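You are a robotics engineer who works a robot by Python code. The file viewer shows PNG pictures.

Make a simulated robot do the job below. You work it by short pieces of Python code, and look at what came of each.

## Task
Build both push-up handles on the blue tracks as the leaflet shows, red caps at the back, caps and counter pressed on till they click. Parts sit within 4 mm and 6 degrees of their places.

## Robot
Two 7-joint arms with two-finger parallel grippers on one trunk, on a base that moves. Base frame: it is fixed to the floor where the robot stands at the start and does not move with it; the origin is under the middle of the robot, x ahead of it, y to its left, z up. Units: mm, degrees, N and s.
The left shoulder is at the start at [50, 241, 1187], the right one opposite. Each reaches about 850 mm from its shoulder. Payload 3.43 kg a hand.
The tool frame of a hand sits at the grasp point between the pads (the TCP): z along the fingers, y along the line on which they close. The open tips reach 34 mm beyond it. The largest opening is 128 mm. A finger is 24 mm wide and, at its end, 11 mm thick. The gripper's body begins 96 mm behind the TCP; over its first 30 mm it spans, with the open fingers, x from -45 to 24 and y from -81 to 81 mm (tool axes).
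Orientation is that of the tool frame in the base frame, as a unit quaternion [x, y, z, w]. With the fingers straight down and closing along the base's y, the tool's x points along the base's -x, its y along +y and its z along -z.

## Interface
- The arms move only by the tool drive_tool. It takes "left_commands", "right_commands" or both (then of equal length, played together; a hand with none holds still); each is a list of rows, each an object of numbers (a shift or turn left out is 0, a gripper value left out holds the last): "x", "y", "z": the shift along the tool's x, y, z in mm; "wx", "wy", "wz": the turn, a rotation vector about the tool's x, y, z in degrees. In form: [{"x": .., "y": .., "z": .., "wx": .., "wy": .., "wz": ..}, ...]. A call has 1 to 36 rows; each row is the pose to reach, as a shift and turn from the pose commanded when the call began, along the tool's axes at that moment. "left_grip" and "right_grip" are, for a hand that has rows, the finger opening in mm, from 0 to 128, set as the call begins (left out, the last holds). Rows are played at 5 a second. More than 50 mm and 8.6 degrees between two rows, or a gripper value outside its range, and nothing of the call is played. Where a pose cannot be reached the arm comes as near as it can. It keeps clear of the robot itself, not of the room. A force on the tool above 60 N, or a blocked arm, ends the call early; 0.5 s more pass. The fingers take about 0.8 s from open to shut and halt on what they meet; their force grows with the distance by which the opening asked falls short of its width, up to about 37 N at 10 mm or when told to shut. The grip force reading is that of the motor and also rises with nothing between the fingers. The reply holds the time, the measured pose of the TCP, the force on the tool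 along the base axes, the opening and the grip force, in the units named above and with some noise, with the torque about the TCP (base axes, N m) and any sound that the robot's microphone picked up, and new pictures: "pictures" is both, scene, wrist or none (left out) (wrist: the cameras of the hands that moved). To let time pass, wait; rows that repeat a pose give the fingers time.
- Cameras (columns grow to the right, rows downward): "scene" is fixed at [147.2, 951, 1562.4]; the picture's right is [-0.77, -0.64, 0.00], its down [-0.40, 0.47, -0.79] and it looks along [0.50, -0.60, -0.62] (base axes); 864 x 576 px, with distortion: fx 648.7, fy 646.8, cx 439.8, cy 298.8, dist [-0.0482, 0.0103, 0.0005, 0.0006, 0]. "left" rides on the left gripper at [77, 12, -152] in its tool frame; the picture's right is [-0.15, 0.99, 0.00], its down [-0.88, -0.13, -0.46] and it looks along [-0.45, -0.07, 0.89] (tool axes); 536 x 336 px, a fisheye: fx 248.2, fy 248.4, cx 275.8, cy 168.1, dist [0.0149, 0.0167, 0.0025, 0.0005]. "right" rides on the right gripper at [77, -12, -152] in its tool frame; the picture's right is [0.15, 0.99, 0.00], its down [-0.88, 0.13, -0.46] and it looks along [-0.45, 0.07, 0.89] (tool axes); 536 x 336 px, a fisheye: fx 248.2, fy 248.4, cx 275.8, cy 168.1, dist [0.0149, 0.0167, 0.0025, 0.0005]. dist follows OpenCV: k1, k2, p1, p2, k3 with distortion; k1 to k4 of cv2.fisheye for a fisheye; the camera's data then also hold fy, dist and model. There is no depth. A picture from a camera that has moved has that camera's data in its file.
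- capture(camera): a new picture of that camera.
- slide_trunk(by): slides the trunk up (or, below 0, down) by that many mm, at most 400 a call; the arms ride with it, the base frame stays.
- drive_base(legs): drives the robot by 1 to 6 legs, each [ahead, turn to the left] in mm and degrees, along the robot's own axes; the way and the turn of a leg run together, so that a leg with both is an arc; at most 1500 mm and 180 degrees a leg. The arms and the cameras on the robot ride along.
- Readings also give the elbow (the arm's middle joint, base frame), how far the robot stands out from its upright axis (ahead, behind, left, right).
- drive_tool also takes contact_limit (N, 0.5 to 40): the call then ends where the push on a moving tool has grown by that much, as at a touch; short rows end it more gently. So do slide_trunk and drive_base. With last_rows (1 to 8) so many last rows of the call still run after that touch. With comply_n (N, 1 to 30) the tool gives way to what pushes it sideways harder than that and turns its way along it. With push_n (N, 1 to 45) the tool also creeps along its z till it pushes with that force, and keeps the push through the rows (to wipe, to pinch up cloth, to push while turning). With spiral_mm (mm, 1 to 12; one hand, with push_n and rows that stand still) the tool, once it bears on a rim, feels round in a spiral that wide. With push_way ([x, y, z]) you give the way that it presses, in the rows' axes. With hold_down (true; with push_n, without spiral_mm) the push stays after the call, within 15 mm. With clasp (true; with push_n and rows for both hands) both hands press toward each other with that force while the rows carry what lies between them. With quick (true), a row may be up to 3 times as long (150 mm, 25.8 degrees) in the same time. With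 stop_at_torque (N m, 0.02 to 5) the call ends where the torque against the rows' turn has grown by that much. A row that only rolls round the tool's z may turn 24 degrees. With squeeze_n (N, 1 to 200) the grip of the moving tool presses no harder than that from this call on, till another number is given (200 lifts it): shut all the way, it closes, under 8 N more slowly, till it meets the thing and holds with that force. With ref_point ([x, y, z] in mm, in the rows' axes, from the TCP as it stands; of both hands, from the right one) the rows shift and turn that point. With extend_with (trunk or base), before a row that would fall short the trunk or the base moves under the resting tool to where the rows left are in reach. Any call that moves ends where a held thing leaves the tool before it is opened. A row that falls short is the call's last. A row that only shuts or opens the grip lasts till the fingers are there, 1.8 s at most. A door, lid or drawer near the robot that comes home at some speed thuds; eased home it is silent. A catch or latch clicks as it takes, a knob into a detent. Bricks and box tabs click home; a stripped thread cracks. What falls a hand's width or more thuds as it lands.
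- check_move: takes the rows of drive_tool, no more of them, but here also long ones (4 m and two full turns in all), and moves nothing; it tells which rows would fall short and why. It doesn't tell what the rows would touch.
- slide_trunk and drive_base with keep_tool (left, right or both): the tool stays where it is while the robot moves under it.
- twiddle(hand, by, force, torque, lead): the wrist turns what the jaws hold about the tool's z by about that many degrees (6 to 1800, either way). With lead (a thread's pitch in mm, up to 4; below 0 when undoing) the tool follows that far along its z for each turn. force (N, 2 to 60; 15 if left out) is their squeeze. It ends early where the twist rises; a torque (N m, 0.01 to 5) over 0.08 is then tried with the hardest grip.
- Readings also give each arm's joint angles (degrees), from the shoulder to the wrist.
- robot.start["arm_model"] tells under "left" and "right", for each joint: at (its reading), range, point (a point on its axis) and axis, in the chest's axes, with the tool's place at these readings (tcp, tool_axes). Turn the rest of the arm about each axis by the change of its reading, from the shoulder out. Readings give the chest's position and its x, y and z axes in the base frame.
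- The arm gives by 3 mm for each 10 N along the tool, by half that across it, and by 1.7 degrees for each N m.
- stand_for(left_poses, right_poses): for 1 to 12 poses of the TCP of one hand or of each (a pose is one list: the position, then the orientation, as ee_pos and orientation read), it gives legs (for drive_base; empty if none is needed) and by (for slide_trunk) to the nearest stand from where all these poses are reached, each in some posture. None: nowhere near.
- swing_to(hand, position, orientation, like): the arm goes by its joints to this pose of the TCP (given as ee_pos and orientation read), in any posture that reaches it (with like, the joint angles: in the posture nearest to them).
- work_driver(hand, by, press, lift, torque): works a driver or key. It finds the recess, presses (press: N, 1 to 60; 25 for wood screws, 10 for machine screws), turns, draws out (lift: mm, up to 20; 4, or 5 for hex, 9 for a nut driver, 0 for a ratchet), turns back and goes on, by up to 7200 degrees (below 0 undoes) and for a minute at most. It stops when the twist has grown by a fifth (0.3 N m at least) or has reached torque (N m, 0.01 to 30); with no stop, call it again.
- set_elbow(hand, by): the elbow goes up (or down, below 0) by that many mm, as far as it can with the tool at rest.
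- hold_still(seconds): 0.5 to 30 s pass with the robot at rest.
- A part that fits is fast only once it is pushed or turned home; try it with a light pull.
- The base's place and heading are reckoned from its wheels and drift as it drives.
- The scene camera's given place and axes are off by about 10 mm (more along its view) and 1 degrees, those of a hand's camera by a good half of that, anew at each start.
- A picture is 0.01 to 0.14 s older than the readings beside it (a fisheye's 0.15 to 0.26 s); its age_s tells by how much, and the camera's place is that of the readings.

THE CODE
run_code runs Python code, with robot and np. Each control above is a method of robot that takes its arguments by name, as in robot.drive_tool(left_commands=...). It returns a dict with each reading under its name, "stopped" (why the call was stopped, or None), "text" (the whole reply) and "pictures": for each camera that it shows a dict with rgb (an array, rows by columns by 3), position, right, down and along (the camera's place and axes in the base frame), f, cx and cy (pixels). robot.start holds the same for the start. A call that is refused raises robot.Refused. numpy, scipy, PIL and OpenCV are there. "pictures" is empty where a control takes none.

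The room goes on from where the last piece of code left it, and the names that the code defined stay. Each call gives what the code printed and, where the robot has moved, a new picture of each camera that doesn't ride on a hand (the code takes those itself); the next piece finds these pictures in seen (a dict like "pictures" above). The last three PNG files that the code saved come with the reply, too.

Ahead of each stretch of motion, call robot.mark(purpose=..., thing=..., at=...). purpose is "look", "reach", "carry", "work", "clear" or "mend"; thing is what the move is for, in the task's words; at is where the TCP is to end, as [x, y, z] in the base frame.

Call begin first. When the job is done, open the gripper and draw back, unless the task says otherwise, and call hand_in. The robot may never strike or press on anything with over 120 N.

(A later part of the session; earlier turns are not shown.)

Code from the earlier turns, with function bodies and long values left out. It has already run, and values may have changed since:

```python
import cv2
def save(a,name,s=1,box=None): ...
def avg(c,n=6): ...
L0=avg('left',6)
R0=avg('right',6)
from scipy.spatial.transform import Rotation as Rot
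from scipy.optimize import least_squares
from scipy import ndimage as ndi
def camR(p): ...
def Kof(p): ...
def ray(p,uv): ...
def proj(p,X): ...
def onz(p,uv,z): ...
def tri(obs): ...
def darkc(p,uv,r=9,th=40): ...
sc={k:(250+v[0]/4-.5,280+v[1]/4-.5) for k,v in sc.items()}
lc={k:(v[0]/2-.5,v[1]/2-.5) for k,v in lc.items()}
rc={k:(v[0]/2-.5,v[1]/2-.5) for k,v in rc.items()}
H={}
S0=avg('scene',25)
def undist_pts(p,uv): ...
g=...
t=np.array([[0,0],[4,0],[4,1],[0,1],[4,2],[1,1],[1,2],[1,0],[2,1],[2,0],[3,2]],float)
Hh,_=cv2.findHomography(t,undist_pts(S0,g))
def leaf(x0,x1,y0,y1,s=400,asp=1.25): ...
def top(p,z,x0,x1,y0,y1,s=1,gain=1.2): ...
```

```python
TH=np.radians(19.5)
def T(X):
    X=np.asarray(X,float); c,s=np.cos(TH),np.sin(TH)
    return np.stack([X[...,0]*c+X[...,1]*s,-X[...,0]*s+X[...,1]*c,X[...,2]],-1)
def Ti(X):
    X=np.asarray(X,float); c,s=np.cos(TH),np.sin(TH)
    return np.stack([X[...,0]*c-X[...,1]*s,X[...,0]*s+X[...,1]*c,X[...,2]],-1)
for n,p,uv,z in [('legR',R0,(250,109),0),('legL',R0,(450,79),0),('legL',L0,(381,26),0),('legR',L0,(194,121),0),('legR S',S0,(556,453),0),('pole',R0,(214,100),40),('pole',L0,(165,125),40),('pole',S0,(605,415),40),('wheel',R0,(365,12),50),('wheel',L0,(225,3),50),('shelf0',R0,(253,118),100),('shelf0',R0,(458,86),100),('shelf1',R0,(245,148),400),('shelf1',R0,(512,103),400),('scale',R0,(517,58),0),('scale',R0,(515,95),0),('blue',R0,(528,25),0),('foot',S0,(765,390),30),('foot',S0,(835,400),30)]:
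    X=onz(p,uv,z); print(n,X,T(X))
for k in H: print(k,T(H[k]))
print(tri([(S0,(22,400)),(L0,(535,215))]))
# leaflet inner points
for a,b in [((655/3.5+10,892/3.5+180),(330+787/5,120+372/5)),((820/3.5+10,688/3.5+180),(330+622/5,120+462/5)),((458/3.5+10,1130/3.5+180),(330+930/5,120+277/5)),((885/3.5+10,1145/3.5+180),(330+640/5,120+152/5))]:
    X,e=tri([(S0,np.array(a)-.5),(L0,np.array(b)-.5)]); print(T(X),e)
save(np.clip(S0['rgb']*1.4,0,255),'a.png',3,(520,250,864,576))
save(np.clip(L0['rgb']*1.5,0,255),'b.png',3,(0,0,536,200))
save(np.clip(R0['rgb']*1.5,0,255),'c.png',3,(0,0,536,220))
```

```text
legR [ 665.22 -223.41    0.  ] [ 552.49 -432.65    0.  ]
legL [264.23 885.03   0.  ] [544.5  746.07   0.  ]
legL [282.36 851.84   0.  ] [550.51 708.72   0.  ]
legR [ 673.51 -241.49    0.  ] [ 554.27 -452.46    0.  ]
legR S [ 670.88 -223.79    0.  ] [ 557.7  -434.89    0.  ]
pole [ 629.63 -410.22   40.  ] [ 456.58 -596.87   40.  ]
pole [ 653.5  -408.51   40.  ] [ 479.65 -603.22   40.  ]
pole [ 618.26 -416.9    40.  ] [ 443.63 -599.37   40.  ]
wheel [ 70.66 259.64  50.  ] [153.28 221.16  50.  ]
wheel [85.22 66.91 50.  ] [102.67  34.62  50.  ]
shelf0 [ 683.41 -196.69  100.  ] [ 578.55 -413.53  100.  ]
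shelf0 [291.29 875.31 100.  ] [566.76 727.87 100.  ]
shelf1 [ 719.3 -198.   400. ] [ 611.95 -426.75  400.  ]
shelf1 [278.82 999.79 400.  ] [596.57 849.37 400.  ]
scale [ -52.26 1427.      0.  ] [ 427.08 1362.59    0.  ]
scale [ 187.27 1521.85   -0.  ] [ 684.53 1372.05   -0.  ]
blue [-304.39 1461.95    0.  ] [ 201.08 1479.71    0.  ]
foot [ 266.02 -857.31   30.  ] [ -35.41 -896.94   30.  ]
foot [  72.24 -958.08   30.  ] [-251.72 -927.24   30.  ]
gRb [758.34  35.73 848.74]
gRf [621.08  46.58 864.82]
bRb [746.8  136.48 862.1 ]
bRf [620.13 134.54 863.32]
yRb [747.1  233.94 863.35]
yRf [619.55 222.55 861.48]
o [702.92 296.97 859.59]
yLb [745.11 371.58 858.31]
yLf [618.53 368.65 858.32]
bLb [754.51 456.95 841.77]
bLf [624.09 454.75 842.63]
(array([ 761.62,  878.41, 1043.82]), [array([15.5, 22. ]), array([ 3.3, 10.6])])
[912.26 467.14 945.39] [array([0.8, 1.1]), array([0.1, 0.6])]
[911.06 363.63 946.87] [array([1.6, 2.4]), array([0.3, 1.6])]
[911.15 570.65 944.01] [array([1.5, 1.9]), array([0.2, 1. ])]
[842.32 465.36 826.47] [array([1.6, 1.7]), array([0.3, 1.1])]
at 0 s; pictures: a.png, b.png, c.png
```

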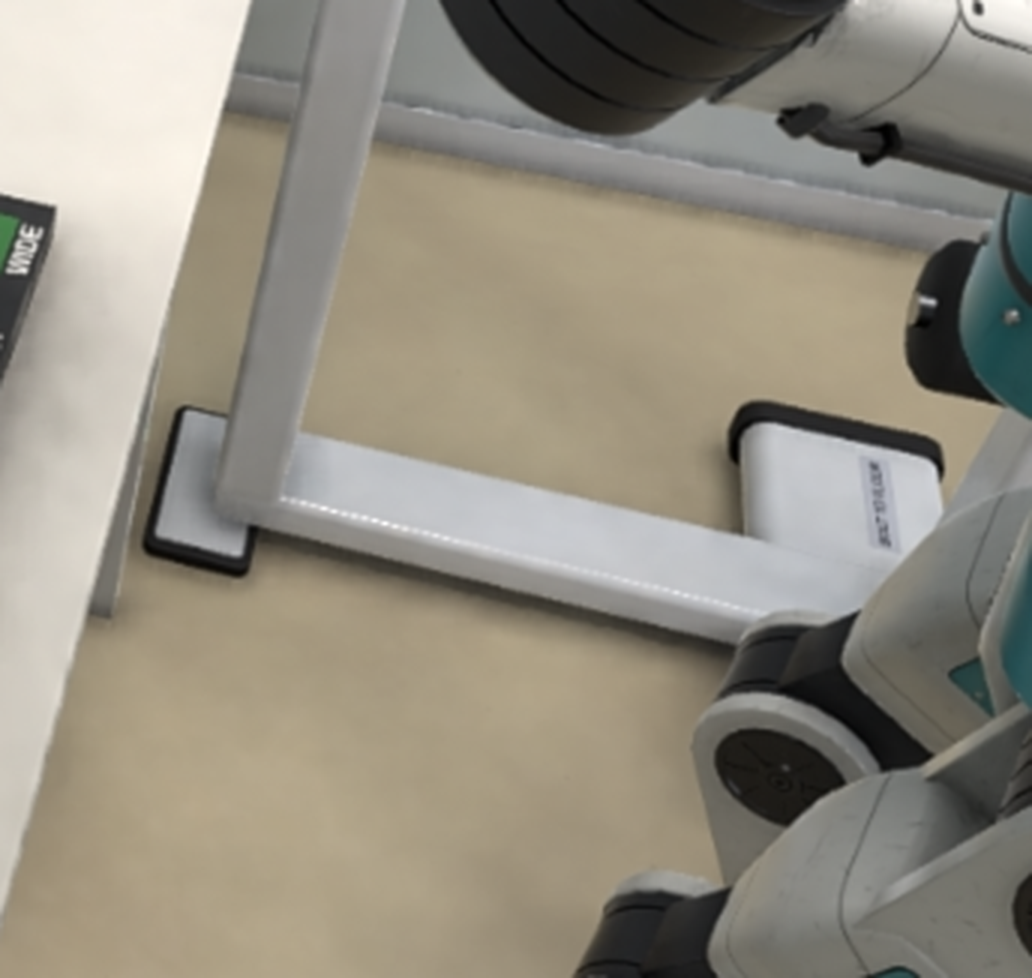

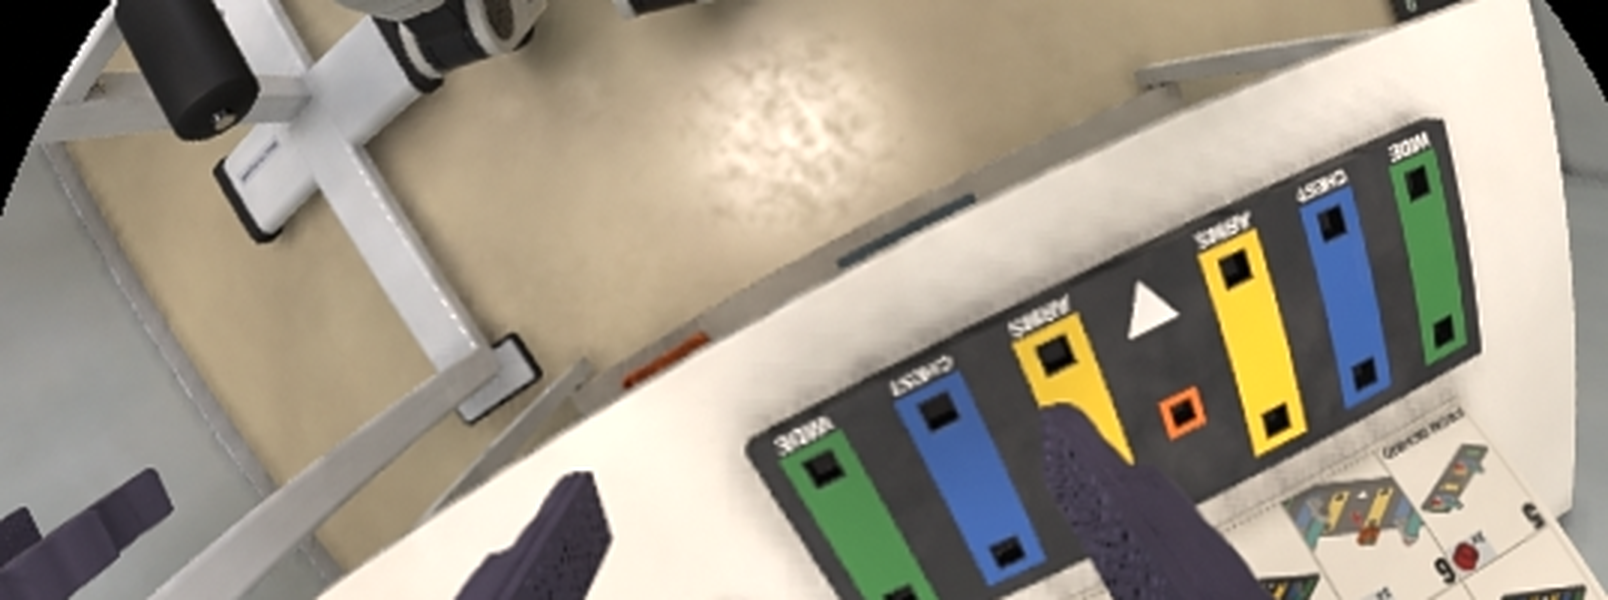

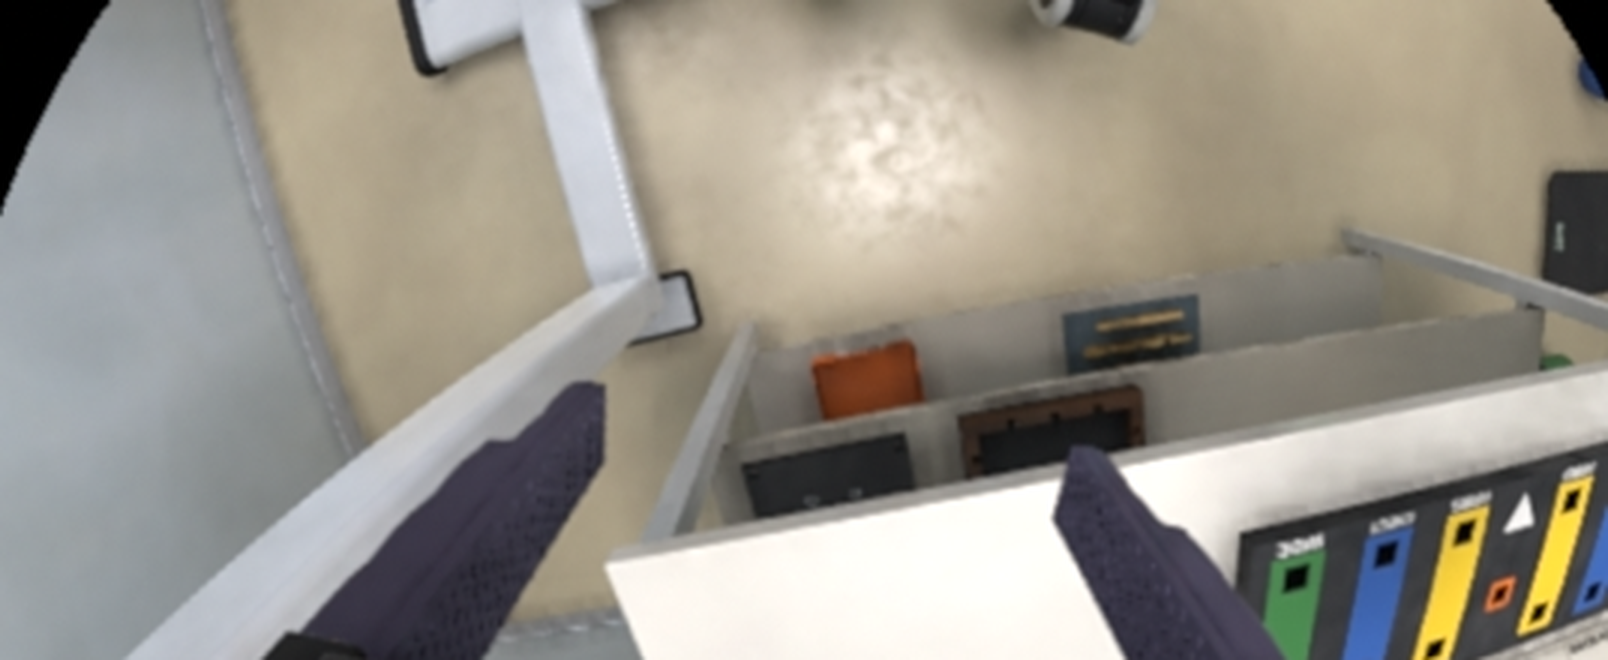

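```python
print('r knee disc',tri([(S0,(520+781/3,250+779/3)),(L0,(492/3,18/3))]))
print('l knee',tri([(S0,(520+630/3,250+930/3)),(R0,(1095/3,15/3))]))
def ony(p,uv,y,ax=1):
    d=ray(p,uv); t=(y-p['position'][ax])/d[ax]; return p['position']+d*t
print('knee front',ony(S0,(520+693/3,250+745/3),-60),ony(S0,(520+575/3,250+965/3),130))
print('hip',ony(S0,(520+905/3,250+320/3),0),ony(S0,(520+905/3,250+320/3),60),ony(S0,(520+905/3,250+320/3),-60))
def z7(x,y): return (335+x/7-.5,150+y/7-.5)
for n,xy,z in [('post1top',(185,405),935),('post2top',(275,300),935),('post3top',(355,200),935),('post4top',(428,108),935),('post1 base FL',(212,678),858),('post1 base BL',(143,668),858),('rack FL bot',(243,758),838),('rack FL top',(243,708),858),('cnt btn',(550,192),875),('cap1',(603,360),860),('cap2',(1182,350),860),('rod1 head',(445,735),862),('rod1 tip',(645,420),862),('rod2 head',(620,768),862),('rod2 tip',(810,448),862),('grip1 L',(880,815),857),('grip2 L',(1008,558),857),('trayFL',(1033,945),838)]:
    print(n,T(onz(S0,z7(*xy),z)))
AM=robot.start['arm_model']
def fk(hand,q,full=False):
    m=AM[hand]; R=np.eye(3); t=np.zeros(3); pts=[];axs=[]
    for i in range(7):
        a=np.array(m['axis'][i]); a=a/np.linalg.norm(a); p=np.array(m['point'][i])
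        pts.append(R@p+t); axs.append(R@a)
        th=np.radians(q[i]-m['at'][i]); Kx=np.array([[0,-a[2],a[1]],[a[2],0,-a[0]],[-a[1],a[0],0]])
        Ri=np.eye(3)+np.sin(th)*Kx+(1-np.cos(th))*Kx@Kx
        t=t+R@(p-Ri@p); R=R@Ri
    P_=R@np.array(m['tcp'])+t; RR=R@np.array(m['tool_axes']).T
    return (P_,RR,np.array(pts),np.array(axs)) if full else (P_,RR)
print(fk('right',AM['right']['at']))
for q4 in [2,10,20,40]:
    q=list(AM['right']['at']); q[3]=q4; o=fk('right',q,True); print(q4,np.linalg.norm(o[2][5]-o[2][1]))
RT=Rot.from_euler('z',TH).as_matrix()
def ori(zdir,ydir):
    z=np.array(zdir,float); z/=np.linalg.norm(z); y=np.array(ydir,float); y-=z*(y@z); y/=np.linalg.norm(y)
    return np.c_[np.cross(y,z),y,z]
def pose7(p,R): return list(map(float,Ti(p)))+list(map(float,Rot.from_matrix(RT@R).as_quat()))
D=ori([0,0,-1],[0,1,0])
print(robot.stand_for(right_poses=[pose7([960,-110,950],D),pose7([960,-370,900],D)]))
print(robot.stand_for(right_poses=[pose7([960,-110,950],D),pose7([960,-300,950],D),pose7([750,457,950],D)]))
```

```text
r knee disc (array([  98.32, -120.16,  366.17]), [array([-1.9,  0.1]), array([-0.6, -0.7])])
l knee (array([137.59, 125.74, 454.37]), [array([-0.2, -0. ]), array([ 0. , -0.1])])
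knee front [154.25 -60.   424.18] [155.29 130.   398.47]
hip [154.73   0.   868.07] [154.26  60.   911.88] [155.21 -60.   824.26]
post1top [ 972.63 -116.44  935.  ]
post2top [ 974.44 -178.72  935.  ]
post3top [ 977.91 -242.01  935.  ]
post4top [ 981.53 -304.53  935.  ]
post1 base FL [962.54 -99.88 858.  ]
post1 base BL [983.01 -97.81 858.  ]
rack FL bot [951.11 -92.82 838.  ]
rack FL top [947.92 -89.16 858.  ]
cnt btn [ 970.81 -372.91  875.  ]
cap1 [ 924.37 -301.46  860.  ]
cap2 [ 757.33 -369.92  860.  ]
rod1 head [887.5  -90.88 862.  ]
rod1 tip [ 897.57 -268.45  862.  ]
rod2 head [836.72 -92.61 862.  ]
rod2 tip [ 845.05 -270.1   862.  ]
grip1 L [ 765.7  -102.78  857.  ]
grip2 L [ 772.7  -238.98  857.  ]
trayFL [716.52 -85.66 838.  ]
(array([ 422.7, -122.3,  -62.3]), array([[-1.,  0., -0.],
       [ 0.,  1., -0.],
       [ 0., -0., -1.]]))
2 610.6437000649561
10 611.2051259973925
20 607.7216432770725
40 586.9447973136994
{'stopped': None, 'text': 'legs: [[0.0, -14.0], [309.2, 0.0], [0.0, 104.0]]\nby: 0.0', 'legs': [[0.0, -14.0], [309.2, 0.0], [0.0, 104.0]], 'by': 0.0, 'pictures': {}}
{'stopped': None, 'text': 'legs: [[0.0, 33.7], [270.4, 0.0], [0.0, 56.3]]\nby: 0.0', 'legs': [[0.0, 33.7], [270.4, 0.0], [0.0, 56.3]], 'by': 0.0, 'pictures': {}}
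at 0 s; pictures: scene
```

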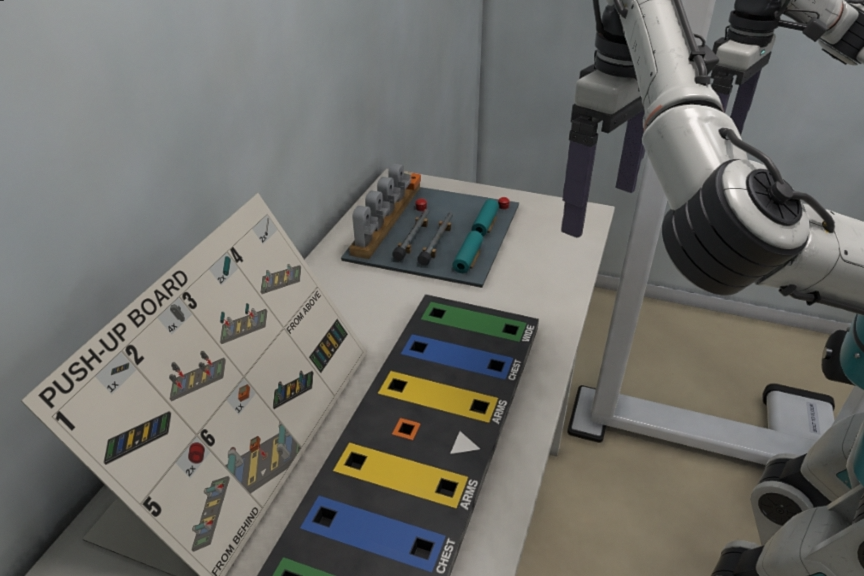

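```python
X,e=tri([(S0,(828.3,351.7)),(L0,(74,39.3))]); print('roller',X,T(X),e)
print('teal',[ony(S0,(840,358),y) for y in (-60,0,60,120)])
def ik(hand,p,R,q0,w=0.02,iters=60,center=0.0):
    q=np.array(q0,float); rg=np.array(AM[hand]['range']); mid=rg.mean(1); half=(rg[:,1]-rg[:,0])/2
    for it in range(iters):
        P_,RR,pts,axs=fk(hand,q,True)
        e=np.r_[(p-P_)/300,Rot.from_matrix(R@RR.T).as_rotvec()]
        J=np.r_[np.cross(axs,P_-pts).T/300,axs.T]
        Ji=J.T@np.linalg.inv(J@J.T+w*w*np.eye(6))
        dq=Ji@e
        if center and it<iters-10:
            g=-((q-mid)/half)**5*center
            dq+=(np.eye(7)-Ji@J)@g
        m=np.abs(dq).max()
        if m>.3: dq*=.3/m
        q=np.clip(q+np.degrees(dq),rg[:,0],rg[:,1])
        if not center and np.linalg.norm(e)<1e-4: break
    P_,RR,pts,axs=fk(hand,q,True)
    err=np.linalg.norm(p-P_)+300*np.linalg.norm(Rot.from_matrix(R@RR.T).as_rotvec())
    return q,err,np.minimum(q-rg[:,0],rg[:,1]-q).min(),pts[3]
def tochest(st,p,R,cz=1187):
    Rz=Rot.from_euler('z',st[2],degrees=True).as_matrix()
    return Rz.T@(np.array(p,float)-[st[0],st[1],cz]),Rz.T@R
def Rz(a): return Rot.from_euler('z',a,degrees=True).as_matrix()
def Ry(a): return Rot.from_euler('y',a,degrees=True).as_matrix()
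def Rx(a): return Rot.from_euler('x',a,degrees=True).as_matrix()
def lean(a,yaw=0): return Rz(yaw)@Ry(-a)@D
print(lean(20)[:,2])
def best(hand,st,p,R,cz=1187):
    pc,Rc=tochest(st,p,R,cz); out=[]
    s=1 if hand=='right' else -1
    for q0 in ([100,30,-70,98,-77*s,100*s,-100],[100,30,-70,98,-77*s,100*s,100],[70,30,-50,70,-77*s,90*s,0]):
        out.append(ik(hand,pc,Rc,q0,center=.2))
    out.sort(key=lambda o:(o[1]>1,-o[2] if o[1]<=1 else o[1])); return out[0]
def test(st,L,hand='right',cz=1187):
    print('stand',st)
    for n,p,R in L:
        q,e,m,el=best(hand,st,p,R,cz); print(f'{n:10s}',np.round(q),'err %.0f marg %.0f'%(e,m),np.round(el))
LA=[('post1',[975,-116,935],lean(15)),('post4',[978,-305,935],lean(15)),('post4up',[978,-305,1030],lean(15)),('Lb',[747,457,935],lean(15)),('Lf',[625,457,935],lean(15,180)),('Rb',[747,135,935],lean(15)),('Rf',[625,135,935],lean(15,180)),('grip1',[768,-160,880],lean(0,-90)),('grip2',[772,-295,880],lean(0,-90)),('gripL',[685,457,940],D),('gripR',[685,135,940],D),('cnt',[975,-373,885],lean(30)),('cntP',[700,297,885],lean(30))]
test((290,170,20),LA)
test((280,190,30),LA)
```

```text
roller [ 152.54 -376.95  609.37] [  17.96 -406.25  609.37] [array([-1.4,  0.5]), array([-0.7, -0.4])]
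teal [array([130.22, -60.  , 836.16]), array([131.22,   0.  , 879.26]), array([132.23,  60.  , 922.36]), array([133.24, 120.  , 965.46])]
[ 0.34  0.   -0.94]
stand (290, 170, 20)
post1      [  85.   67.  -88.   77.  -99.   75. -148.] err 0 marg 24 [ 190. -518.  -11.]
post4      [ 76.  74. -74.  53. -94.  75. 172.] err 35 marg 0 [ 155. -533.  -20.]
post4up    [  90.   72.  -73.   51. -100.   88.  172.] err 29 marg 0 [ 164. -530.    6.]
Lb         [ 92. -16. -99.  53. -98.  83. -90.] err 0 marg 7 [ 342. -136.    7.]
Lf         [ 90. -16. -95.  53. -72.  86.  88.] err 0 marg 7 [ 343. -137.   -3.]
Rb         [  95.   47. -100.  125. -106.   85.  -81.] err 0 marg 19 [ 276. -454.   15.]
Rf         [ 90.  47. -95. 125. -78.  84.  96.] err 0 marg 19 [ 275. -456.   -1.]
grip1      [ 38.  94. -53. 112. -93.  75. -50.] err 0 marg 32 [  57. -552.   10.]
grip2      [ 54. 102. -74.  95. -84.  70. -77.] err 0 marg 45 [  16. -548.   32.]
gripL      [ 92. -16. -96.  53. -84.  86. -91.] err 0 marg 7 [ 343. -137.   10.]
gripR      [ 94.  47. -97. 125. -90.  85. -83.] err 0 marg 19 [ 274. -455.   15.]
cnt        [ 64.  83. -81.  55. -77.  45. 168.] err 0 marg 4 [ 103. -547.  -22.]
cntP       [  97.    5. -114.  109. -116.   83.  -50.] err 0 marg 28 [ 359. -251.   28.]
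stand (280, 190, 30)
post1      [  73.   85.  -76.   82.  -98.   74. -152.] err 0 marg 20 [  98. -548.   -9.]
post4      [  55.   88.  -59.   52.  -86.   72. -172.] err 81 marg 0 [  77. -551.   -6.]
post4up    [  92.   87.  -75.   50.  -99.   88. -172.] err 85 marg 0 [  87. -550.    7.]
Lb         [  96.    3. -103.   74.  -96.   83.  -79.] err 0 marg 26 [ 360. -241.   26.]
Lf         [ 91.   4. -96.  74. -72.  82.  98.] err 0 marg 27 [ 361. -244.    4.]
Rb         [  86.   67.  -91.  134. -109.   90.  -83.] err 0 marg 10 [ 189. -519.  -11.]
Rf         [ 81.  67. -85. 134. -80.  88.  97.] err 0 marg 10 [ 188. -519.  -21.]
grip1      [ 32. 114. -65. 113. -81.  55. -59.] err 0 marg 31 [  -1. -532.   98.]
grip2      [ 54. 116. -86.  92. -75.  61. -87.] err 0 marg 31 [ -44. -529.   69.]
gripL      [ 95.   4. -99.  74. -83.  83. -81.] err 0 marg 27 [ 360. -243.   22.]
gripR      [ 85.  67. -88. 134. -92.  90. -83.] err 0 marg 10 [ 189. -519.  -10.]
cnt        [ 47.  95. -80.  50. -51.  40. 152.] err 0 marg 20 [  48. -552.    7.]
cntP       [  97.   20. -117.  121. -119.   87.  -44.] err 0 marg 23 [ 346. -330.   28.]
at 0 s; pictures: none, as the robot has not moved
```

```python
robot.mark(purpose='reach',thing='first post',at=list(map(float,Ti([975,-116,935]))))
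r=robot.drive_base(legs=[[0,59],[328,-14.4]])
print(r['text']); last=r
S1=avg('scene',6); L1=avg('left',8); R1=avg('right',8)
save(np.clip(L1['rgb']*1.2,0,255),'b.png',2.5)
save(np.clip(R1['rgb']*1.2,0,255),'c.png',2.5)
print(T(r['left_ee_pos']),T(r['right_ee_pos']),T(r['chest position']))
print(robot.capture(camera='right').keys())
```

```text
clock: 4.9
left_ee_pos: [322.2, 759.1, 1175.3]
left_orientation: [-0.383, 0.924, 0.0, 0.0]
left_contact_force: [0.5, -0.1, 0.2]
left_ft_torque: [0.02, -0.02, 0.04]
left_width: 127.9
left_gripper_force: 0.1
left_joint angles: [116.4, 48.1, -85.1, 91.8, 109.7, -113.4, 48.7]
left_elbow: [48.8, 761.0, 1287.8]
right_ee_pos: [583.7, 469.9, 1125.3]
right_orientation: [-0.383, 0.924, 0.0, -0.001]
right_contact_force: [-0.5, -0.4, -0.1]
right_ft_torque: [0.03, -0.03, 0.06]
right_width: 128.1
right_gripper_force: 0.1
right_joint angles: [99.9, 30.0, -70.3, 98.6, -76.9, 112.7, -107.2]
right_elbow: [694.6, 218.1, 1239.9]
trunk travel left (down, up): [-358.0, 43.0]
robot x, y, heading: [197.3, 260.9, 44.8]
stands out: [490.0, 280.0, 523.0, 447.0]
chest position: [198.2, 258.7, 1187.1]
chest axes: [[0.7076, 0.7066, 0.0009], [-0.7066, 0.7076, 0.0001], [-0.0005, -0.0007, 1.0]]
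[ 557.11  608.01 1175.3 ] [ 707.08  248.1  1125.3 ] [ 273.19  177.7  1187.1 ]
dict_keys(['stopped', 'text', 'taken', 'pictures'])
at 5 s; pictures: scene, b.png, c.png
```

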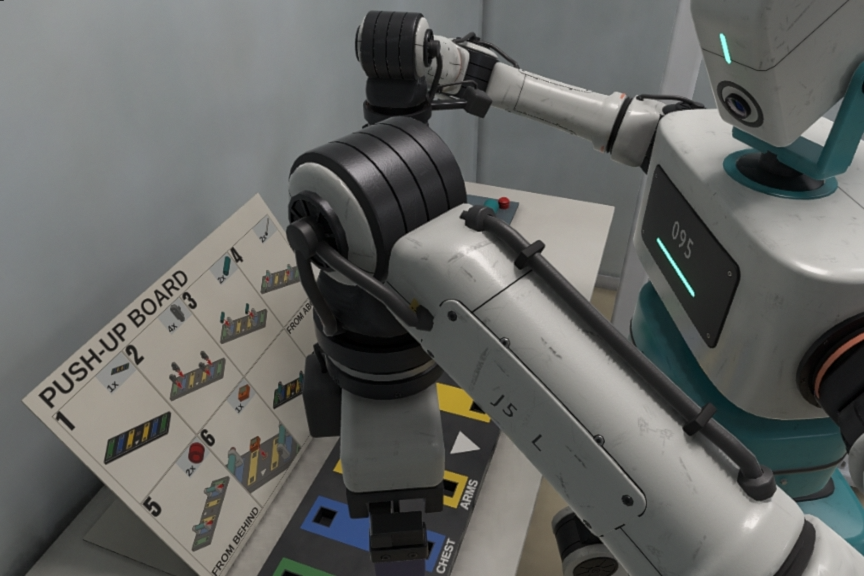

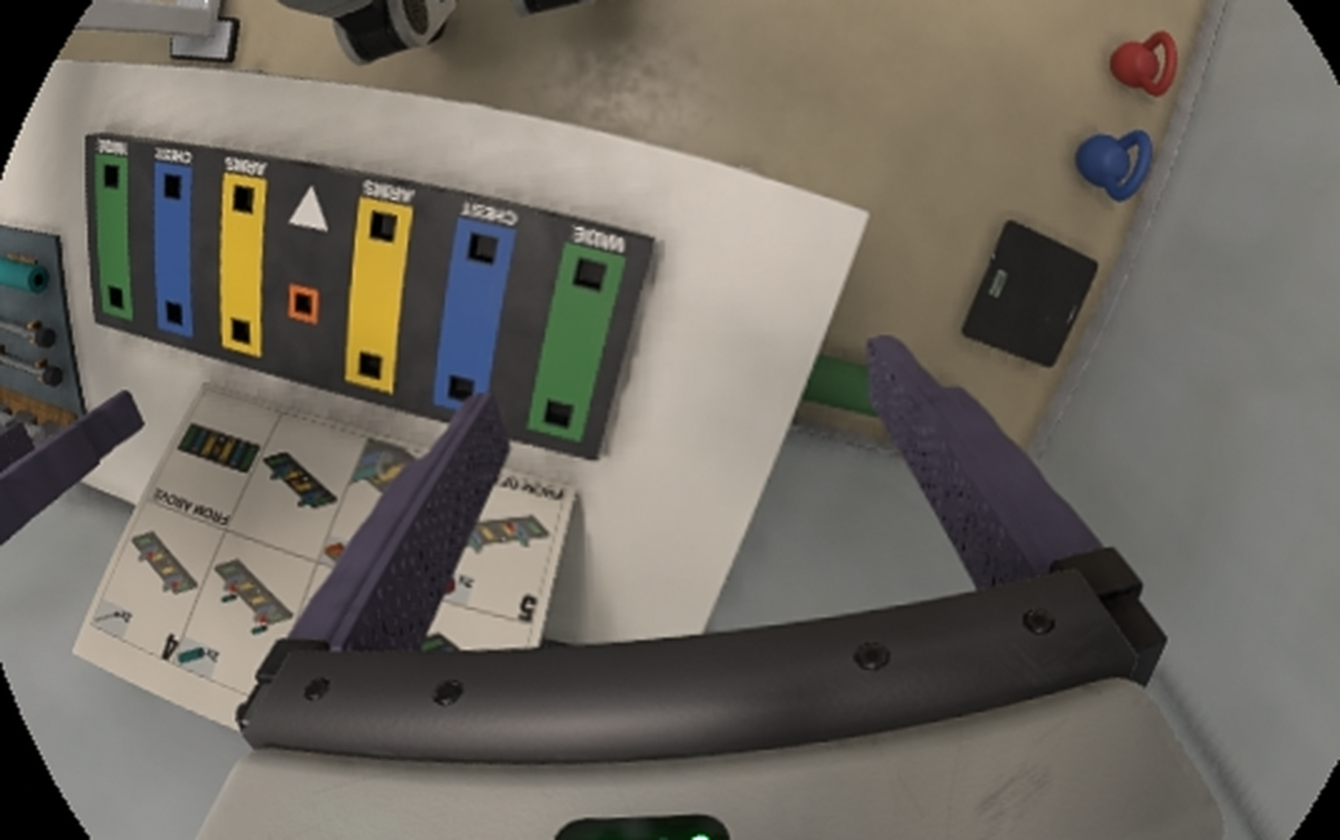

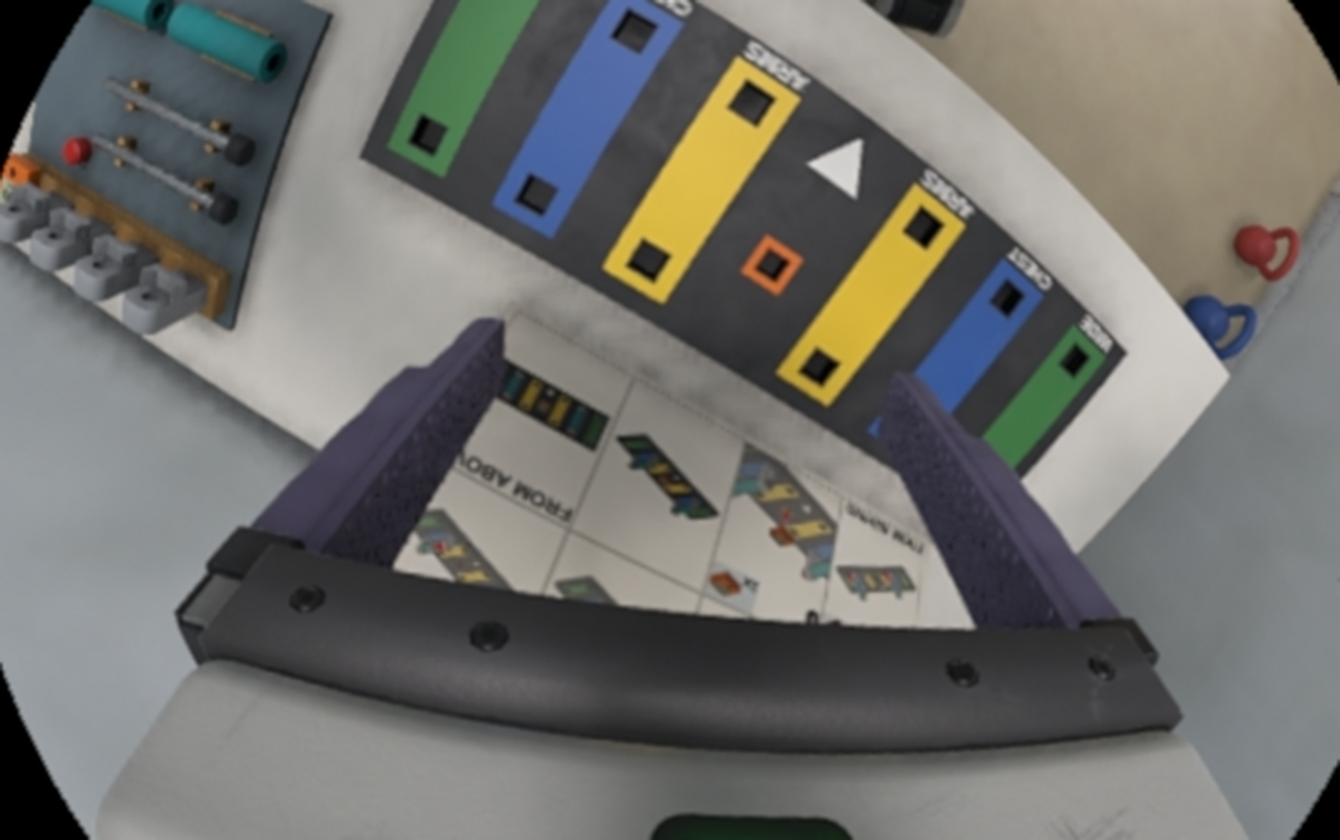

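```python
def totab(p):
    q=dict(p); q['position']=T(p['position'])
    for k in ['right','down','along']: q[k]=T(p[k])
    return q
def corr(p,d):
    # d: shift (camera axes, mm) and turn (camera axes, deg)
    M=camR(p); q=dict(p); q['position']=p['position']+M.T@d[:3]
    M2=Rot.from_rotvec(np.radians(d[3:6])).as_matrix().T@M
    q['right'],q['down'],q['along']=M2; return q
def rect(a,b,la,lb): 
    c=np.array([[a-la/2,b-lb/2,0],[a+la/2,b-lb/2,0],[a+la/2,b+lb/2,0],[a-la/2,b+lb/2,0]]); return c
def bedges(s):
    y,b,g,sa,ss,tl,tw,oa,os_,oo=s; E=[]
    for v in (-g,-b,-y,y,b,g):
        for c,sg in ((rect(0,v,tl,tw),1),(rect(-sa,v,ss,ss),-1),(rect(sa,v,ss,ss),-1)):
            if sg<0: c=c[::-1]
            E+=[(c[i],c[(i+1)%4]) for i in range(4)]
    for c in (rect(oa,0,oo,oo),rect(oa,0,os_,os_)[::-1]): E+=[(c[i],c[(i+1)%4]) for i in range(4)]
    return np.array(E)   # colour lies to the left of each edge
SH=np.array([73,160,247,64,22,170,50,20,17,31.])
E_=bedges(SH); EI=[];ET=[]
for i,(a,b) in enumerate(E_):
    L=np.linalg.norm(b-a); n=max(2,int(L/14)+1)
    for t in np.linspace(6/L,1-6/L,n): EI.append(i);ET.append(t)
EI=np.array(EI);ET=np.array(ET)[:,None]
def bpts(s):
    E=bedges(s); return E[EI,0]*(1-ET)+E[EI,1]*ET
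ED=(E_[EI,1]-E_[EI,0]); ED/=np.linalg.norm(ED,axis=1)[:,None]; EN=np.cross([0,0,1],ED)
def bw(X,bp): return np.asarray(X,float)@Rz(bp[3]).T+bp[:3]
def bcen(k,s=None):
    s=SH if s is None else s
    if k=='o': return np.array([s[7],0,0])
    return np.array([s[3]*(1 if k[2]=='b' else -1),s['ybg'.index(k[0])]*(1 if k[1]=='L' else -1),0])
def samp(im,uv): return ndi.map_coordinates(im,[uv[...,1],uv[...,0]],order=1,mode='nearest')
def measure(p,bp,s,rng=3.0):
    X=bpts(s); uv=proj(p,bw(X,bp)); t=proj(p,bw(X+ED,bp))-uv; t/=np.linalg.norm(t,axis=1)[:,None]
    n=np.c_[-t[:,1],t[:,0]]; dn=((proj(p,bw(X+EN,bp))-uv)*n).sum(1); n*=np.sign(dn)[:,None]
    rgb=p['rgb'].astype(float); mx=rgb.max(2); ch=mx-rgb.min(2); lum=rgb@[.299,.587,.114]
    o=np.arange(-rng-1,rng+1.01,.25); q=uv[:,None]+o[None,:,None]*n[:,None]
    pr=samp(lum,q); pc=samp(ch,q); pm=samp(mx,q); h,w=mx.shape; idx=[];M=[]
    for i in range(len(X)):
        if not(5<uv[i,0]<w-6 and 5<uv[i,1]<h-6) or abs(dn[i])<.33: continue
        lo=pr[i,:5].mean(); hi=pr[i,-5:].mean()
        if pc[i,-5:].mean()<35 or pc[i,:4].mean()>pc[i,-5:].mean()*.4 or hi-lo<12 or lo>80: continue
        g=np.gradient(ndi.gaussian_filter1d(pr[i],2)); k=np.argmax(g)
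        if k<3 or k>len(o)-4: continue
        ww=np.clip(g-g[k]*.4,0,None)*(abs(o-o[k])<2)
        idx.append(i); M.append(uv[i]+n[i]*(ww@o)/ww.sum())
    idx=np.array(idx,int); return idx,np.array(M).reshape(-1,2),n[idx]
def fitview(p,bp,s,pts=None,rngs=(4,3,2)):
    d=np.zeros(6)
    if pts:
        X=bw([bcen(k,s) for k in pts],bp); U=np.array(list(pts.values()))
        d=least_squares(lambda d:np.r_[(proj(corr(p,d),X)-U).ravel(),d*.01],d).x
    for rg in rngs:
        idx,M,n=measure(corr(p,d),bp,s,rg); X=bw(bpts(s)[idx],bp)
        so=least_squares(lambda d:np.r_[((proj(corr(p,d),X)-M)*n).sum(1),d*.01],d,loss='soft_l1',f_scale=.4); d=so.x
    return d,measure(corr(p,d),bp,s,2),np.median(abs(so.fun))
BP0=np.array([684,296,853,0.])
l1={'gRf':(112,175),'gRb':(116,297),'bRf':(173,186),'bRb':(174,313),'yRf':(243,199),'yRb':(240,331),'o':(303,304),'yLf':(382,227),'yLb':(370,366),'bLf':(483,248),'bLb':(461,388),'gLf':(590,273),'gLb':(558,412)}
l1={k:np.array(v)/2.5-.5 for k,v in l1.items()}
r1={'gRb':(429,134),'bRf':(635,31),'bRb':(537,193),'yRf':(752,102),'yRb':(648,260),'o':(772,264),'yLf':(922,227),'yLb':(819,367),'bLf':(1006,297),'gLf':(1074,361)}
r1={k:np.array(v)/2.5-.5 for k,v in r1.items()}
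V={}
for nm,p,cam,stn,pts in [('S0',S0,'scene',1,sc),('L0',L0,'left',0,lc),('R0',R0,'right',0,rc),('L1',L1,'left',1,l1),('R1',R1,'right',1,r1)]:
    p=totab(p); d,m,e=fitview(p,BP0,SH,pts); V[nm]=dict(p=p,cam=cam,st=stn,m=m,d=d); print(nm,d,len(m[0]),e)
for rep in range(3):
    names=list(V)
    def res(x):
        s=x[:10]; X=bw(bpts(s),BP0); o=[[(s[1]-160)*100]]
        for i,nm in enumerate(names):
            idx,M,n=V[nm]['m']; d=x[10+6*i:16+6*i]
            o.append(((proj(corr(V[nm]['p'],d),X[idx])-M)*n).sum(1)); o.append(d*.01)
        return np.concatenate(o)
    so=least_squares(res,np.r_[SH,np.concatenate([V[n]['d'] for n in names])],loss='soft_l1',f_scale=.3)
    SH=so.x[:10]
    for i,nm in enumerate(names):
        V[nm]['d']=so.x[10+6*i:16+6*i]; V[nm]['m']=measure(corr(V[nm]['p'],V[nm]['d']),BP0,SH,2)
    print(SH,np.median(abs(so.fun)),[len(V[n]['m'][0]) for n in names])
for nm in names: print(nm,V[nm]['d'],corr(V[nm]['p'],V[nm]['d'])['position']-V[nm]['p']['position'])
print([robot.capture(camera='right')['pictures']['right']['position'] for i in range(4)])
```

```text
S0 [  7.69 -10.13  19.28  -1.04   0.04   1.  ] 255 0.32181824731351916
L0 [  1.12 -20.02   4.64  -1.19   0.8    1.09] 224 0.2411127800371916
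R0 [ 3.66 -1.78  7.88 -0.1  -0.75  0.05] 10 0.017846330407931935
L1 [ 0.57 -5.16 10.1  -0.95 -0.53  0.87] 175 0.3035355293439004
R1 [-9.39  3.01 12.62 -0.16 -0.86  0.83] 227 0.3596199959522331
[ 71.98 160.   247.96  62.5   22.04 166.85  48.65  20.04  17.28  30.81] 0.07738698611797744 [257, 231, 11, 192, 239]
[ 71.98 160.   248.05  62.47  22.01 166.8   48.63  20.05  17.29  30.8 ] 0.07999896534373699 [257, 231, 11, 192, 239]
[ 71.98 160.   248.05  62.47  22.01 166.8   48.63  20.05  17.29  30.8 ] 0.07954069829105646 [257, 231, 10, 192, 239]
S0 [-6.64  3.44 29.59 -0.33  0.83  0.57] [ 13.54 -17.54 -20.98]
L0 [ 7.95 -7.5   3.32  0.08  0.04  0.76] [-0.86  9.43 -6.4 ]
R0 [ 3.72 -3.11 10.   -0.43 -0.72  0.07] [  2.47   3.3  -10.32]
L1 [-4.01  7.08 10.85  0.37 -0.07  1.13] [11.93 -0.51 -6.43]
R1 [-10.36   4.93  14.14   0.22  -0.8    1.18] [ 14.75  -2.57 -10.36]
[array([ 537. ,  407. , 1275.6]), array([ 537. ,  407. , 1275.6]), array([ 537. ,  407. , 1275.6]), array([ 537. ,  407. , 1275.6])]
at 5 s; pictures: none, as the robot has not moved
```

```python
SH=np.array([72,160,248,62.5,22,166.8,48.63,20,17.3,30.8])
BX=bpts(SH)
CAL={'scene':V['S0']['d'].copy(),'left':np.zeros(6),'right':np.zeros(6)}
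BP={0:BP0.copy(),1:BP0.copy()}
V['S0']['st']=0; del V['R0']
EXTRA=[]
def BA(verbose=True,wob=(.25,.05)):
    names=list(V); sts=sorted(BP); cams=['scene','left','right']
    def unp(x):
        c={k:x[6*i:6*i+6] for i,k in enumerate(cams)}; b={k:x[18+4*i:22+4*i] for i,k in enumerate(sts)}
        return c,b,x[18+4*len(sts):].reshape(-1,6)
    def res(x):
        c,b,w=unp(x); o=[c['scene']/[10,10,20,1,1,1],c['left']/[4,4,6,.5,.5,.5],c['right']/[4,4,6,.5,.5,.5],(w/np.repeat(wob,3)).ravel()]
        for f in EXTRA: o.append(f(c,b))
        for i,nm in enumerate(names):
            v=V[nm]; idx,M,n=v['m']
            e=((proj(corr(v['p'],c[v['cam']]+w[i]),bw(BX[idx],b[v['st']]))-M)*n).sum(1)/.3
            o.append(e/(1+e*e)**.25)
        return np.concatenate(o)
    so=least_squares(res,np.r_[np.concatenate([CAL[k] for k in cams]),np.concatenate([BP[k] for k in sts]),np.zeros(6*len(names))],x_scale='jac',max_nfev=40)
    c,b,w=unp(so.x); CAL.update(c); BP.update(b)
    sd=np.sqrt(np.diag(np.linalg.inv(so.jac.T@so.jac))); cs,bs,_=unp(sd)
    if verbose:
        for k in cams: print(k,c[k],'+-',cs[k])
        for k in sts: print('board',k,b[k],'+-',bs[k])
        for i,nm in enumerate(names):
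            v=V[nm]; idx,M,n=v['m']; e=((proj(corr(v['p'],c[v['cam']]+w[i]),bw(BX[idx],b[v['st']]))-M)*n).sum(1)
            print(nm,len(idx),'%.2f'%np.median(abs(e)),w[i])
BA()
Sb=corr(V['S0']['p'],V['S0']['d']); R1b=corr(V['R1']['p'],V['R1']['d'])
save(np.clip(R1['rgb']*1.5,0,255),'a.png',9,(0,0,140,140))
```

```text
scene [ 5.34 -3.34 24.76 -0.34  0.34  0.2 ] +- [4.72 3.47 4.03 0.07 0.24 0.19]
left [ 2.01 -3.87 -4.19  0.18  0.32  0.19] +- [2.78 2.88 4.08 0.09 0.15 0.26]
right [-1.77  3.43  3.16  0.14 -0.37  0.26] +- [2.82 3.03 4.11 0.16 0.15 0.26]
board 0 [678.78 293.88 861.21   0.61] +- [3.37 3.31 3.86 0.29]
board 1 [672.95 300.18 862.22   1.01] +- [3.21 2.93 3.82 0.29]
S0 257 0.08 [ 0. -0.  0. -0.  0.  0.]
L0 231 0.07 [ 0.01 -0.   -0.   -0.02 -0.   -0.  ]
L1 192 0.09 [ 0.   -0.01 -0.01  0.02  0.01  0.  ]
R1 239 0.09 [-0.01  0.01  0.01  0.   -0.    0.  ]
at 5 s; pictures: a.png
```

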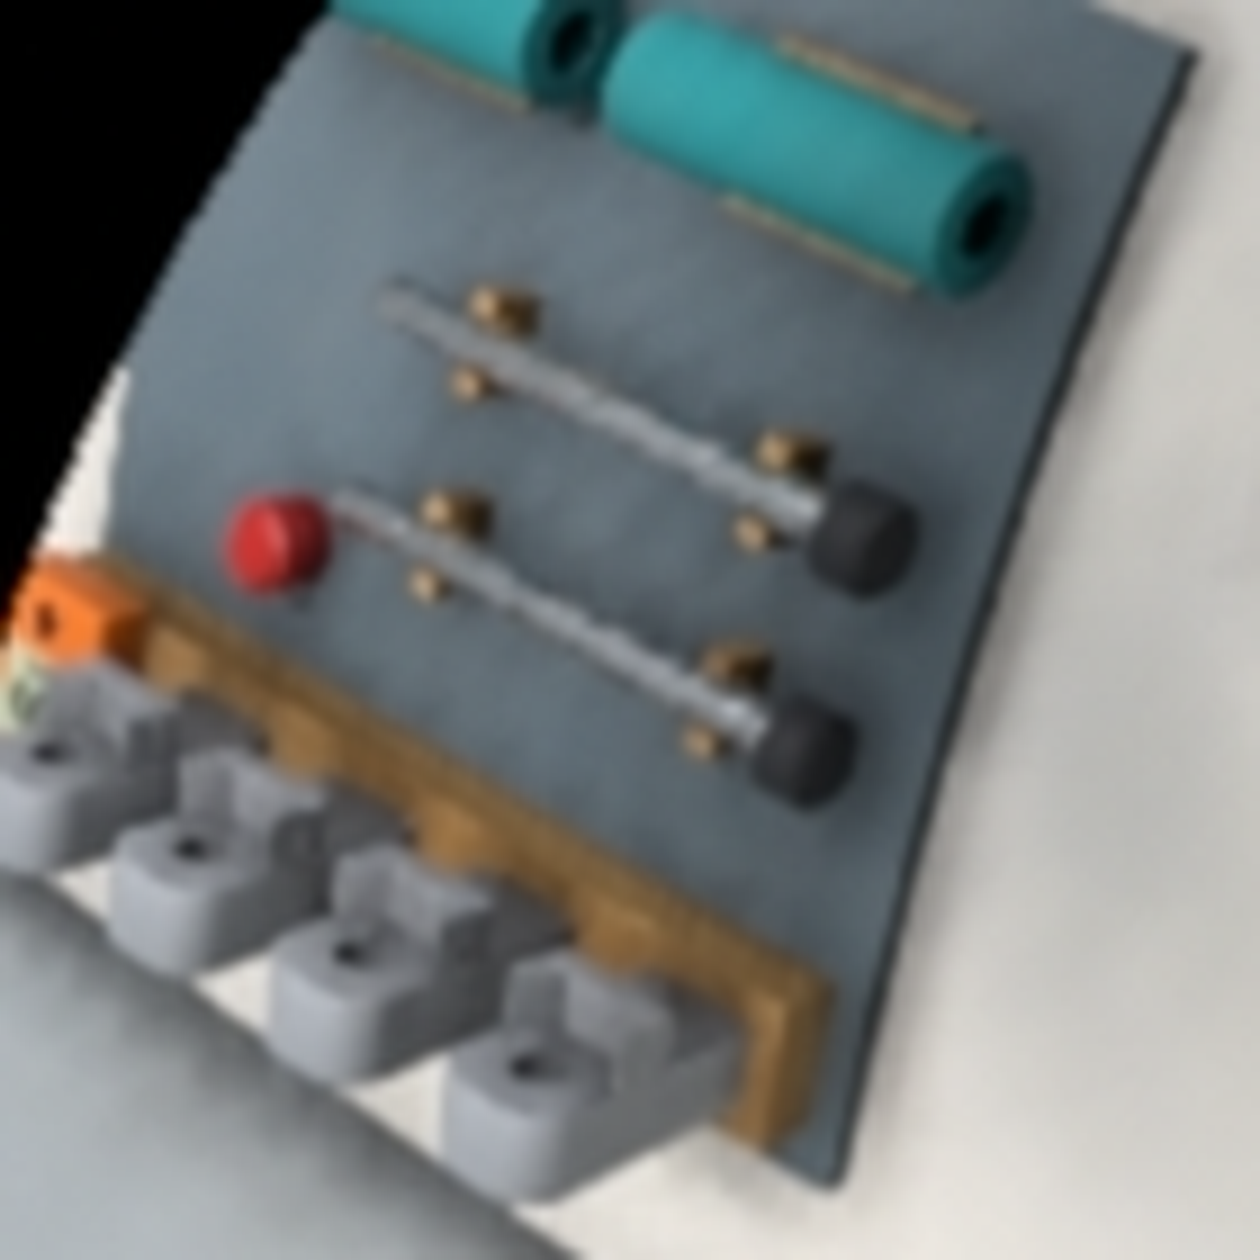

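```python
def z9(x,y): return (x/9-.5,y/9-.5)
PB={}
for n,a,b in [('bore1',(228,463),(527,1067)),('bore2',(312,357),(349,953)),('bore3',(391,256),(192,849)),('bore4',(463,162),(47,752)),('btn',(550,192),(44,621)),('cap1',(604,382),(277,542)),('head1',(450,725),(804,752)),('head2',(625,758),(862,541)),('tip1',(645,418),(335,503)),('tip2',(812,446),(388,297)),('grip1',(880,814),(985,220)),('grip2',(1008,558),(571,37)),('trayFL',(1033,945),(1182,45)),('trayBL',(45,757),(826,1185)),('rackFLtop',(243,706),(790,1003)),('rackFLbot',(243,758),(835,988))]:
    X,e=tri([(Sb,z7(*a)),(R1b,z9(*b))]); PB[n]=X-BP0[:3]; print(n,PB[n],bw(PB[n],BP[1]),e)
# ---- motion helpers (table frame)
def qR(q): return RT.T@Rot.from_quat(q).as_matrix()
EX={}
for h,lst in [('left',[(robot.start,L0),(last,L1)]),('right',[(robot.start,R0),(last,R1)])]:
    for r_,p in lst:
        p=totab(p); R=qR(r_[h+'_orientation']); print(h,R.T@(p['position']-T(r_[h+'_ee_pos'])),np.round(camR(p)@R,4).tolist())
```

```text
bore1 [ 253.91 -400.78   61.71] [933.89 -96.05 923.92] [array([0.1, 0.1]), array([-0. ,  0.1])]
bore2 [ 256.7  -462.48   60.06] [ 937.77 -157.7   922.28] [array([0., 0.]), array([-0.,  0.])]
bore3 [ 256.96 -519.88   61.74] [ 939.04 -215.09  923.96] [array([0.1, 0.1]), array([-0.1,  0.1])]
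bore4 [ 260.64 -583.7    59.51] [ 943.84 -278.83  921.73] [array([0.1, 0.1]), array([-0.1,  0.1])]
btn [ 258.6  -646.1    19.37] [ 942.9  -341.26  881.59] [array([-0.1, -0.1]), array([ 0.1, -0.1])]
cap1 [ 219.79 -589.54  -10.4 ] [ 903.1  -285.38  851.82] [array([-0., -0.]), array([ 0., -0.])]
head1 [ 189.54 -391.78   -2.03] [869.37 -88.19 860.19] [array([-0., -0.]), array([ 0., -0.])]
head2 [ 139.89 -393.08   -2.29] [819.75 -90.37 859.93] [array([-0., -0.]), array([ 0., -0.])]
tip1 [ 195.76 -558.65   -0.76] [ 878.53 -254.93  861.45] [array([-0.3, -0.2]), array([ 0.1, -0.3])]
tip2 [ 140.42 -548.93    5.85] [ 823.03 -246.19  868.07] [array([-0.3, -0.1]), array([ 0.1, -0.3])]
grip1 [  67.01 -389.59   -1.04] [746.82 -88.16 861.18] [array([0.3, 0. ]), array([-0.1,  0.3])]
grip2 [  71.02 -520.35   -0.97] [ 753.14 -218.83  861.24] [array([ 0.3, -0. ]), array([0. , 0.3])]
trayFL [  20.6  -374.9   -21.79] [700.16 -74.29 840.43] [array([ 0.2, -0. ]), array([-0. ,  0.2])]
trayBL [ 301.17 -369.45  -23.44] [980.59 -63.9  838.78] [array([-0., -0.]), array([ 0., -0.])]
rackFLtop [ 241.81 -373.13    4.74] [921.31 -68.62 866.95] [array([-0.2, -0.2]), array([ 0.1, -0.2])]
rackFLbot [ 243.05 -373.03  -12.45] [922.54 -68.51 849.77] [array([-0.2, -0.2]), array([ 0.1, -0.2])]
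left [  76.9    10.8  -151.55] [[-0.144, 0.9896, 0.0017], [-0.8813, -0.1274, -0.4551], [-0.4502, -0.0671, 0.8904]]
left [  75.3    11.42 -153.1 ] [[-0.1462, 0.9893, -0.0003], [-0.8804, -0.1303, -0.456], [-0.4511, -0.0664, 0.89]]
right [  76.9   -10.3  -151.92] [[0.1441, 0.9896, 0.0019], [-0.8813, 0.1292, -0.4546], [-0.4501, 0.0639, 0.8907]]
right [  77.78  -11.3  -150.17] [[0.1448, 0.9895, 0.0003], [-0.8805, 0.129, -0.4562], [-0.4515, 0.0658, 0.8899]]
at 5 s; pictures: none, as the robot has not moved
```

```python
from scipy.spatial.transform import Slerp
def nomR(s):
    a=np.radians(8.35)*s; t=np.radians(27.1); c,sn=np.cos(a),np.sin(a)
    return np.array([[sn,c,0],[-np.cos(t)*c,np.cos(t)*sn,-np.sin(t)],[-np.sin(t)*c,np.sin(t)*sn,np.cos(t)]])
EX={'right':(np.array([77,-11.6,-151.8]),nomR(1)),'left':(np.array([77,11.6,-151.8]),nomR(-1))}
def tcp_of(p,h):
    R=camR(p).T@EX[h][1]; return p['position']-R@EX[h][0],R
def cur(h='right'): return tcp_of(totab(robot.capture(camera=h)['pictures'][h]),h)
def look(h='right',n=6): return totab(avg(h,n))
def ang(A,B): return np.degrees(np.linalg.norm(Rot.from_matrix(A.T@B).as_rotvec()))
def dense(start,wps,v=42,w=7.5,rnd=1.2):
    W=[start]+[(np.array(p,float),R) for p,R in wps]
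    s=np.cumsum([0]+[max(np.linalg.norm(b[0]-a[0])/v,ang(a[1],b[1])/w,1e-3) for a,b in zip(W,W[1:])])
    tt=np.linspace(0,s[-1],max(int(s[-1]*20),8))
    P_=np.stack([np.interp(tt,s,[x[0][i] for x in W]) for i in range(3)],1)
    Q=Slerp(s,Rot.from_matrix([x[1] for x in W]))(tt).as_quat()
    for i in range(1,len(Q)):
        if Q[i]@Q[i-1]<0: Q[i]*=-1
    A=np.c_[P_,Q]; k=min(int(rnd*20),len(A)-1)
    if len(wps)>1 and k>1:
        Ap=np.r_[2*A[0]-A[k:0:-1],A,2*A[-1]-A[-2:-k-2:-1]]; ker=np.hanning(2*k+1); ker/=ker.sum()
        A=np.stack([np.convolve(Ap[:,i],ker,'valid') for i in range(7)],1)
    return tt,A
def sample(tt,A,n):
    sp=np.minimum(1,np.minimum(np.arange(1,n+1),np.arange(n,0,-1))/2.5); t=np.cumsum(sp)/sp.sum()*tt[-1]
    B=np.stack([np.interp(t,tt,A[:,i]) for i in range(7)],1)
    return [(b[:3],Rot.from_quat(b[3:]).as_matrix()) for b in B]
def torows(start,poses):
    o=[]
    for p,R in poses:
        d=start[1].T@(p-start[0]); w=np.degrees(Rot.from_matrix(start[1].T@R).as_rotvec())
        o.append(dict(zip(['x','y','z','wx','wy','wz'],map(float,np.r_[d,w]))))
    return o
def plan(right=None,left=None,v=42,w=7.5,rnd=1.2,n=None,starts=None):
    D_={}
    for h,wp in (('right',right),('left',left)):
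        if wp: st=(starts or {}).get(h) or cur(h); D_[h]=(st,)+dense(st,wp,v,w,rnd)
    n=n or int(np.ceil(max(d[1][-1] for d in D_.values())+1.6))
    return {h+'_commands':torows(d[0],sample(d[1],d[2],n)) for h,d in D_.items()}
LOG=[]
def eul(R): return Rot.from_matrix(R@D.T).as_euler('ZYX',degrees=True)*[1,-1,1]
def rep(r,hands=('right',),full=False):
    global last; last=r
    if full: print(r['text'])
    else:
        for l in r['text'].split('\n'):
            if not l.startswith(('left_','right_','clock','trunk travel','robot x','stands out','chest')): print('  >',l)
    for h in hands:
        p,R=cur(h); LOG.append((h,p,R,T(r[h+'_ee_pos']),qR(r[h+'_orientation'])))
        print(h,'t',r['clock'],'p',p,'ypr',eul(R),'F',T(r[h+'_contact_force']),'M',T(r[h+'_ft_torque']),'w',r[h+'_width'],r[h+'_gripper_force'],'q',np.round(r[h+'_joint angles']),'cz',r['chest position'][2])
    return r
def go(right=None,left=None,rg=None,lg=None,v=42,w=7.5,rnd=1.2,n=None,starts=None,**kw):
    a=plan(right,left,v,w,rnd,n,starts)
    if rg is not None: a['right_grip']=rg
    if lg is not None: a['left_grip']=lg
    return rep(robot.drive_tool(**a,**kw),[h for h,x in (('right',right),('left',left)) if x])
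def chk(right=None,left=None,**kw):
    a=plan(right,left,**kw); print('rows',[len(x) for x in a.values()],robot.check_move(**a)['text'])
def mark(pu,th,at): robot.mark(purpose=pu,thing=th,at=[round(float(x),1) for x in Ti(at)])
print(cur('right')[0],eul(cur('right')[1]),cur('left')[0],eul(cur('left')[1]))
Rp=lean(15,2.2); g1=np.array([943,-96.5,935]); h1=g1-75*Rp[:,2]
PARK=([414,773,1000],lean(30,25))
chk(right=[([870,-40,1075],lean(12,6)),(h1,Rp)],left=[PARK])
```

```text
[ 706.38  248.03 1123.73] [25.5  -0.06  0.03] [ 558.8   608.57 1176.64] [25.47  0.03  0.01]
rows [13, 13] every row is in reach
at 5 s; pictures: scene
```

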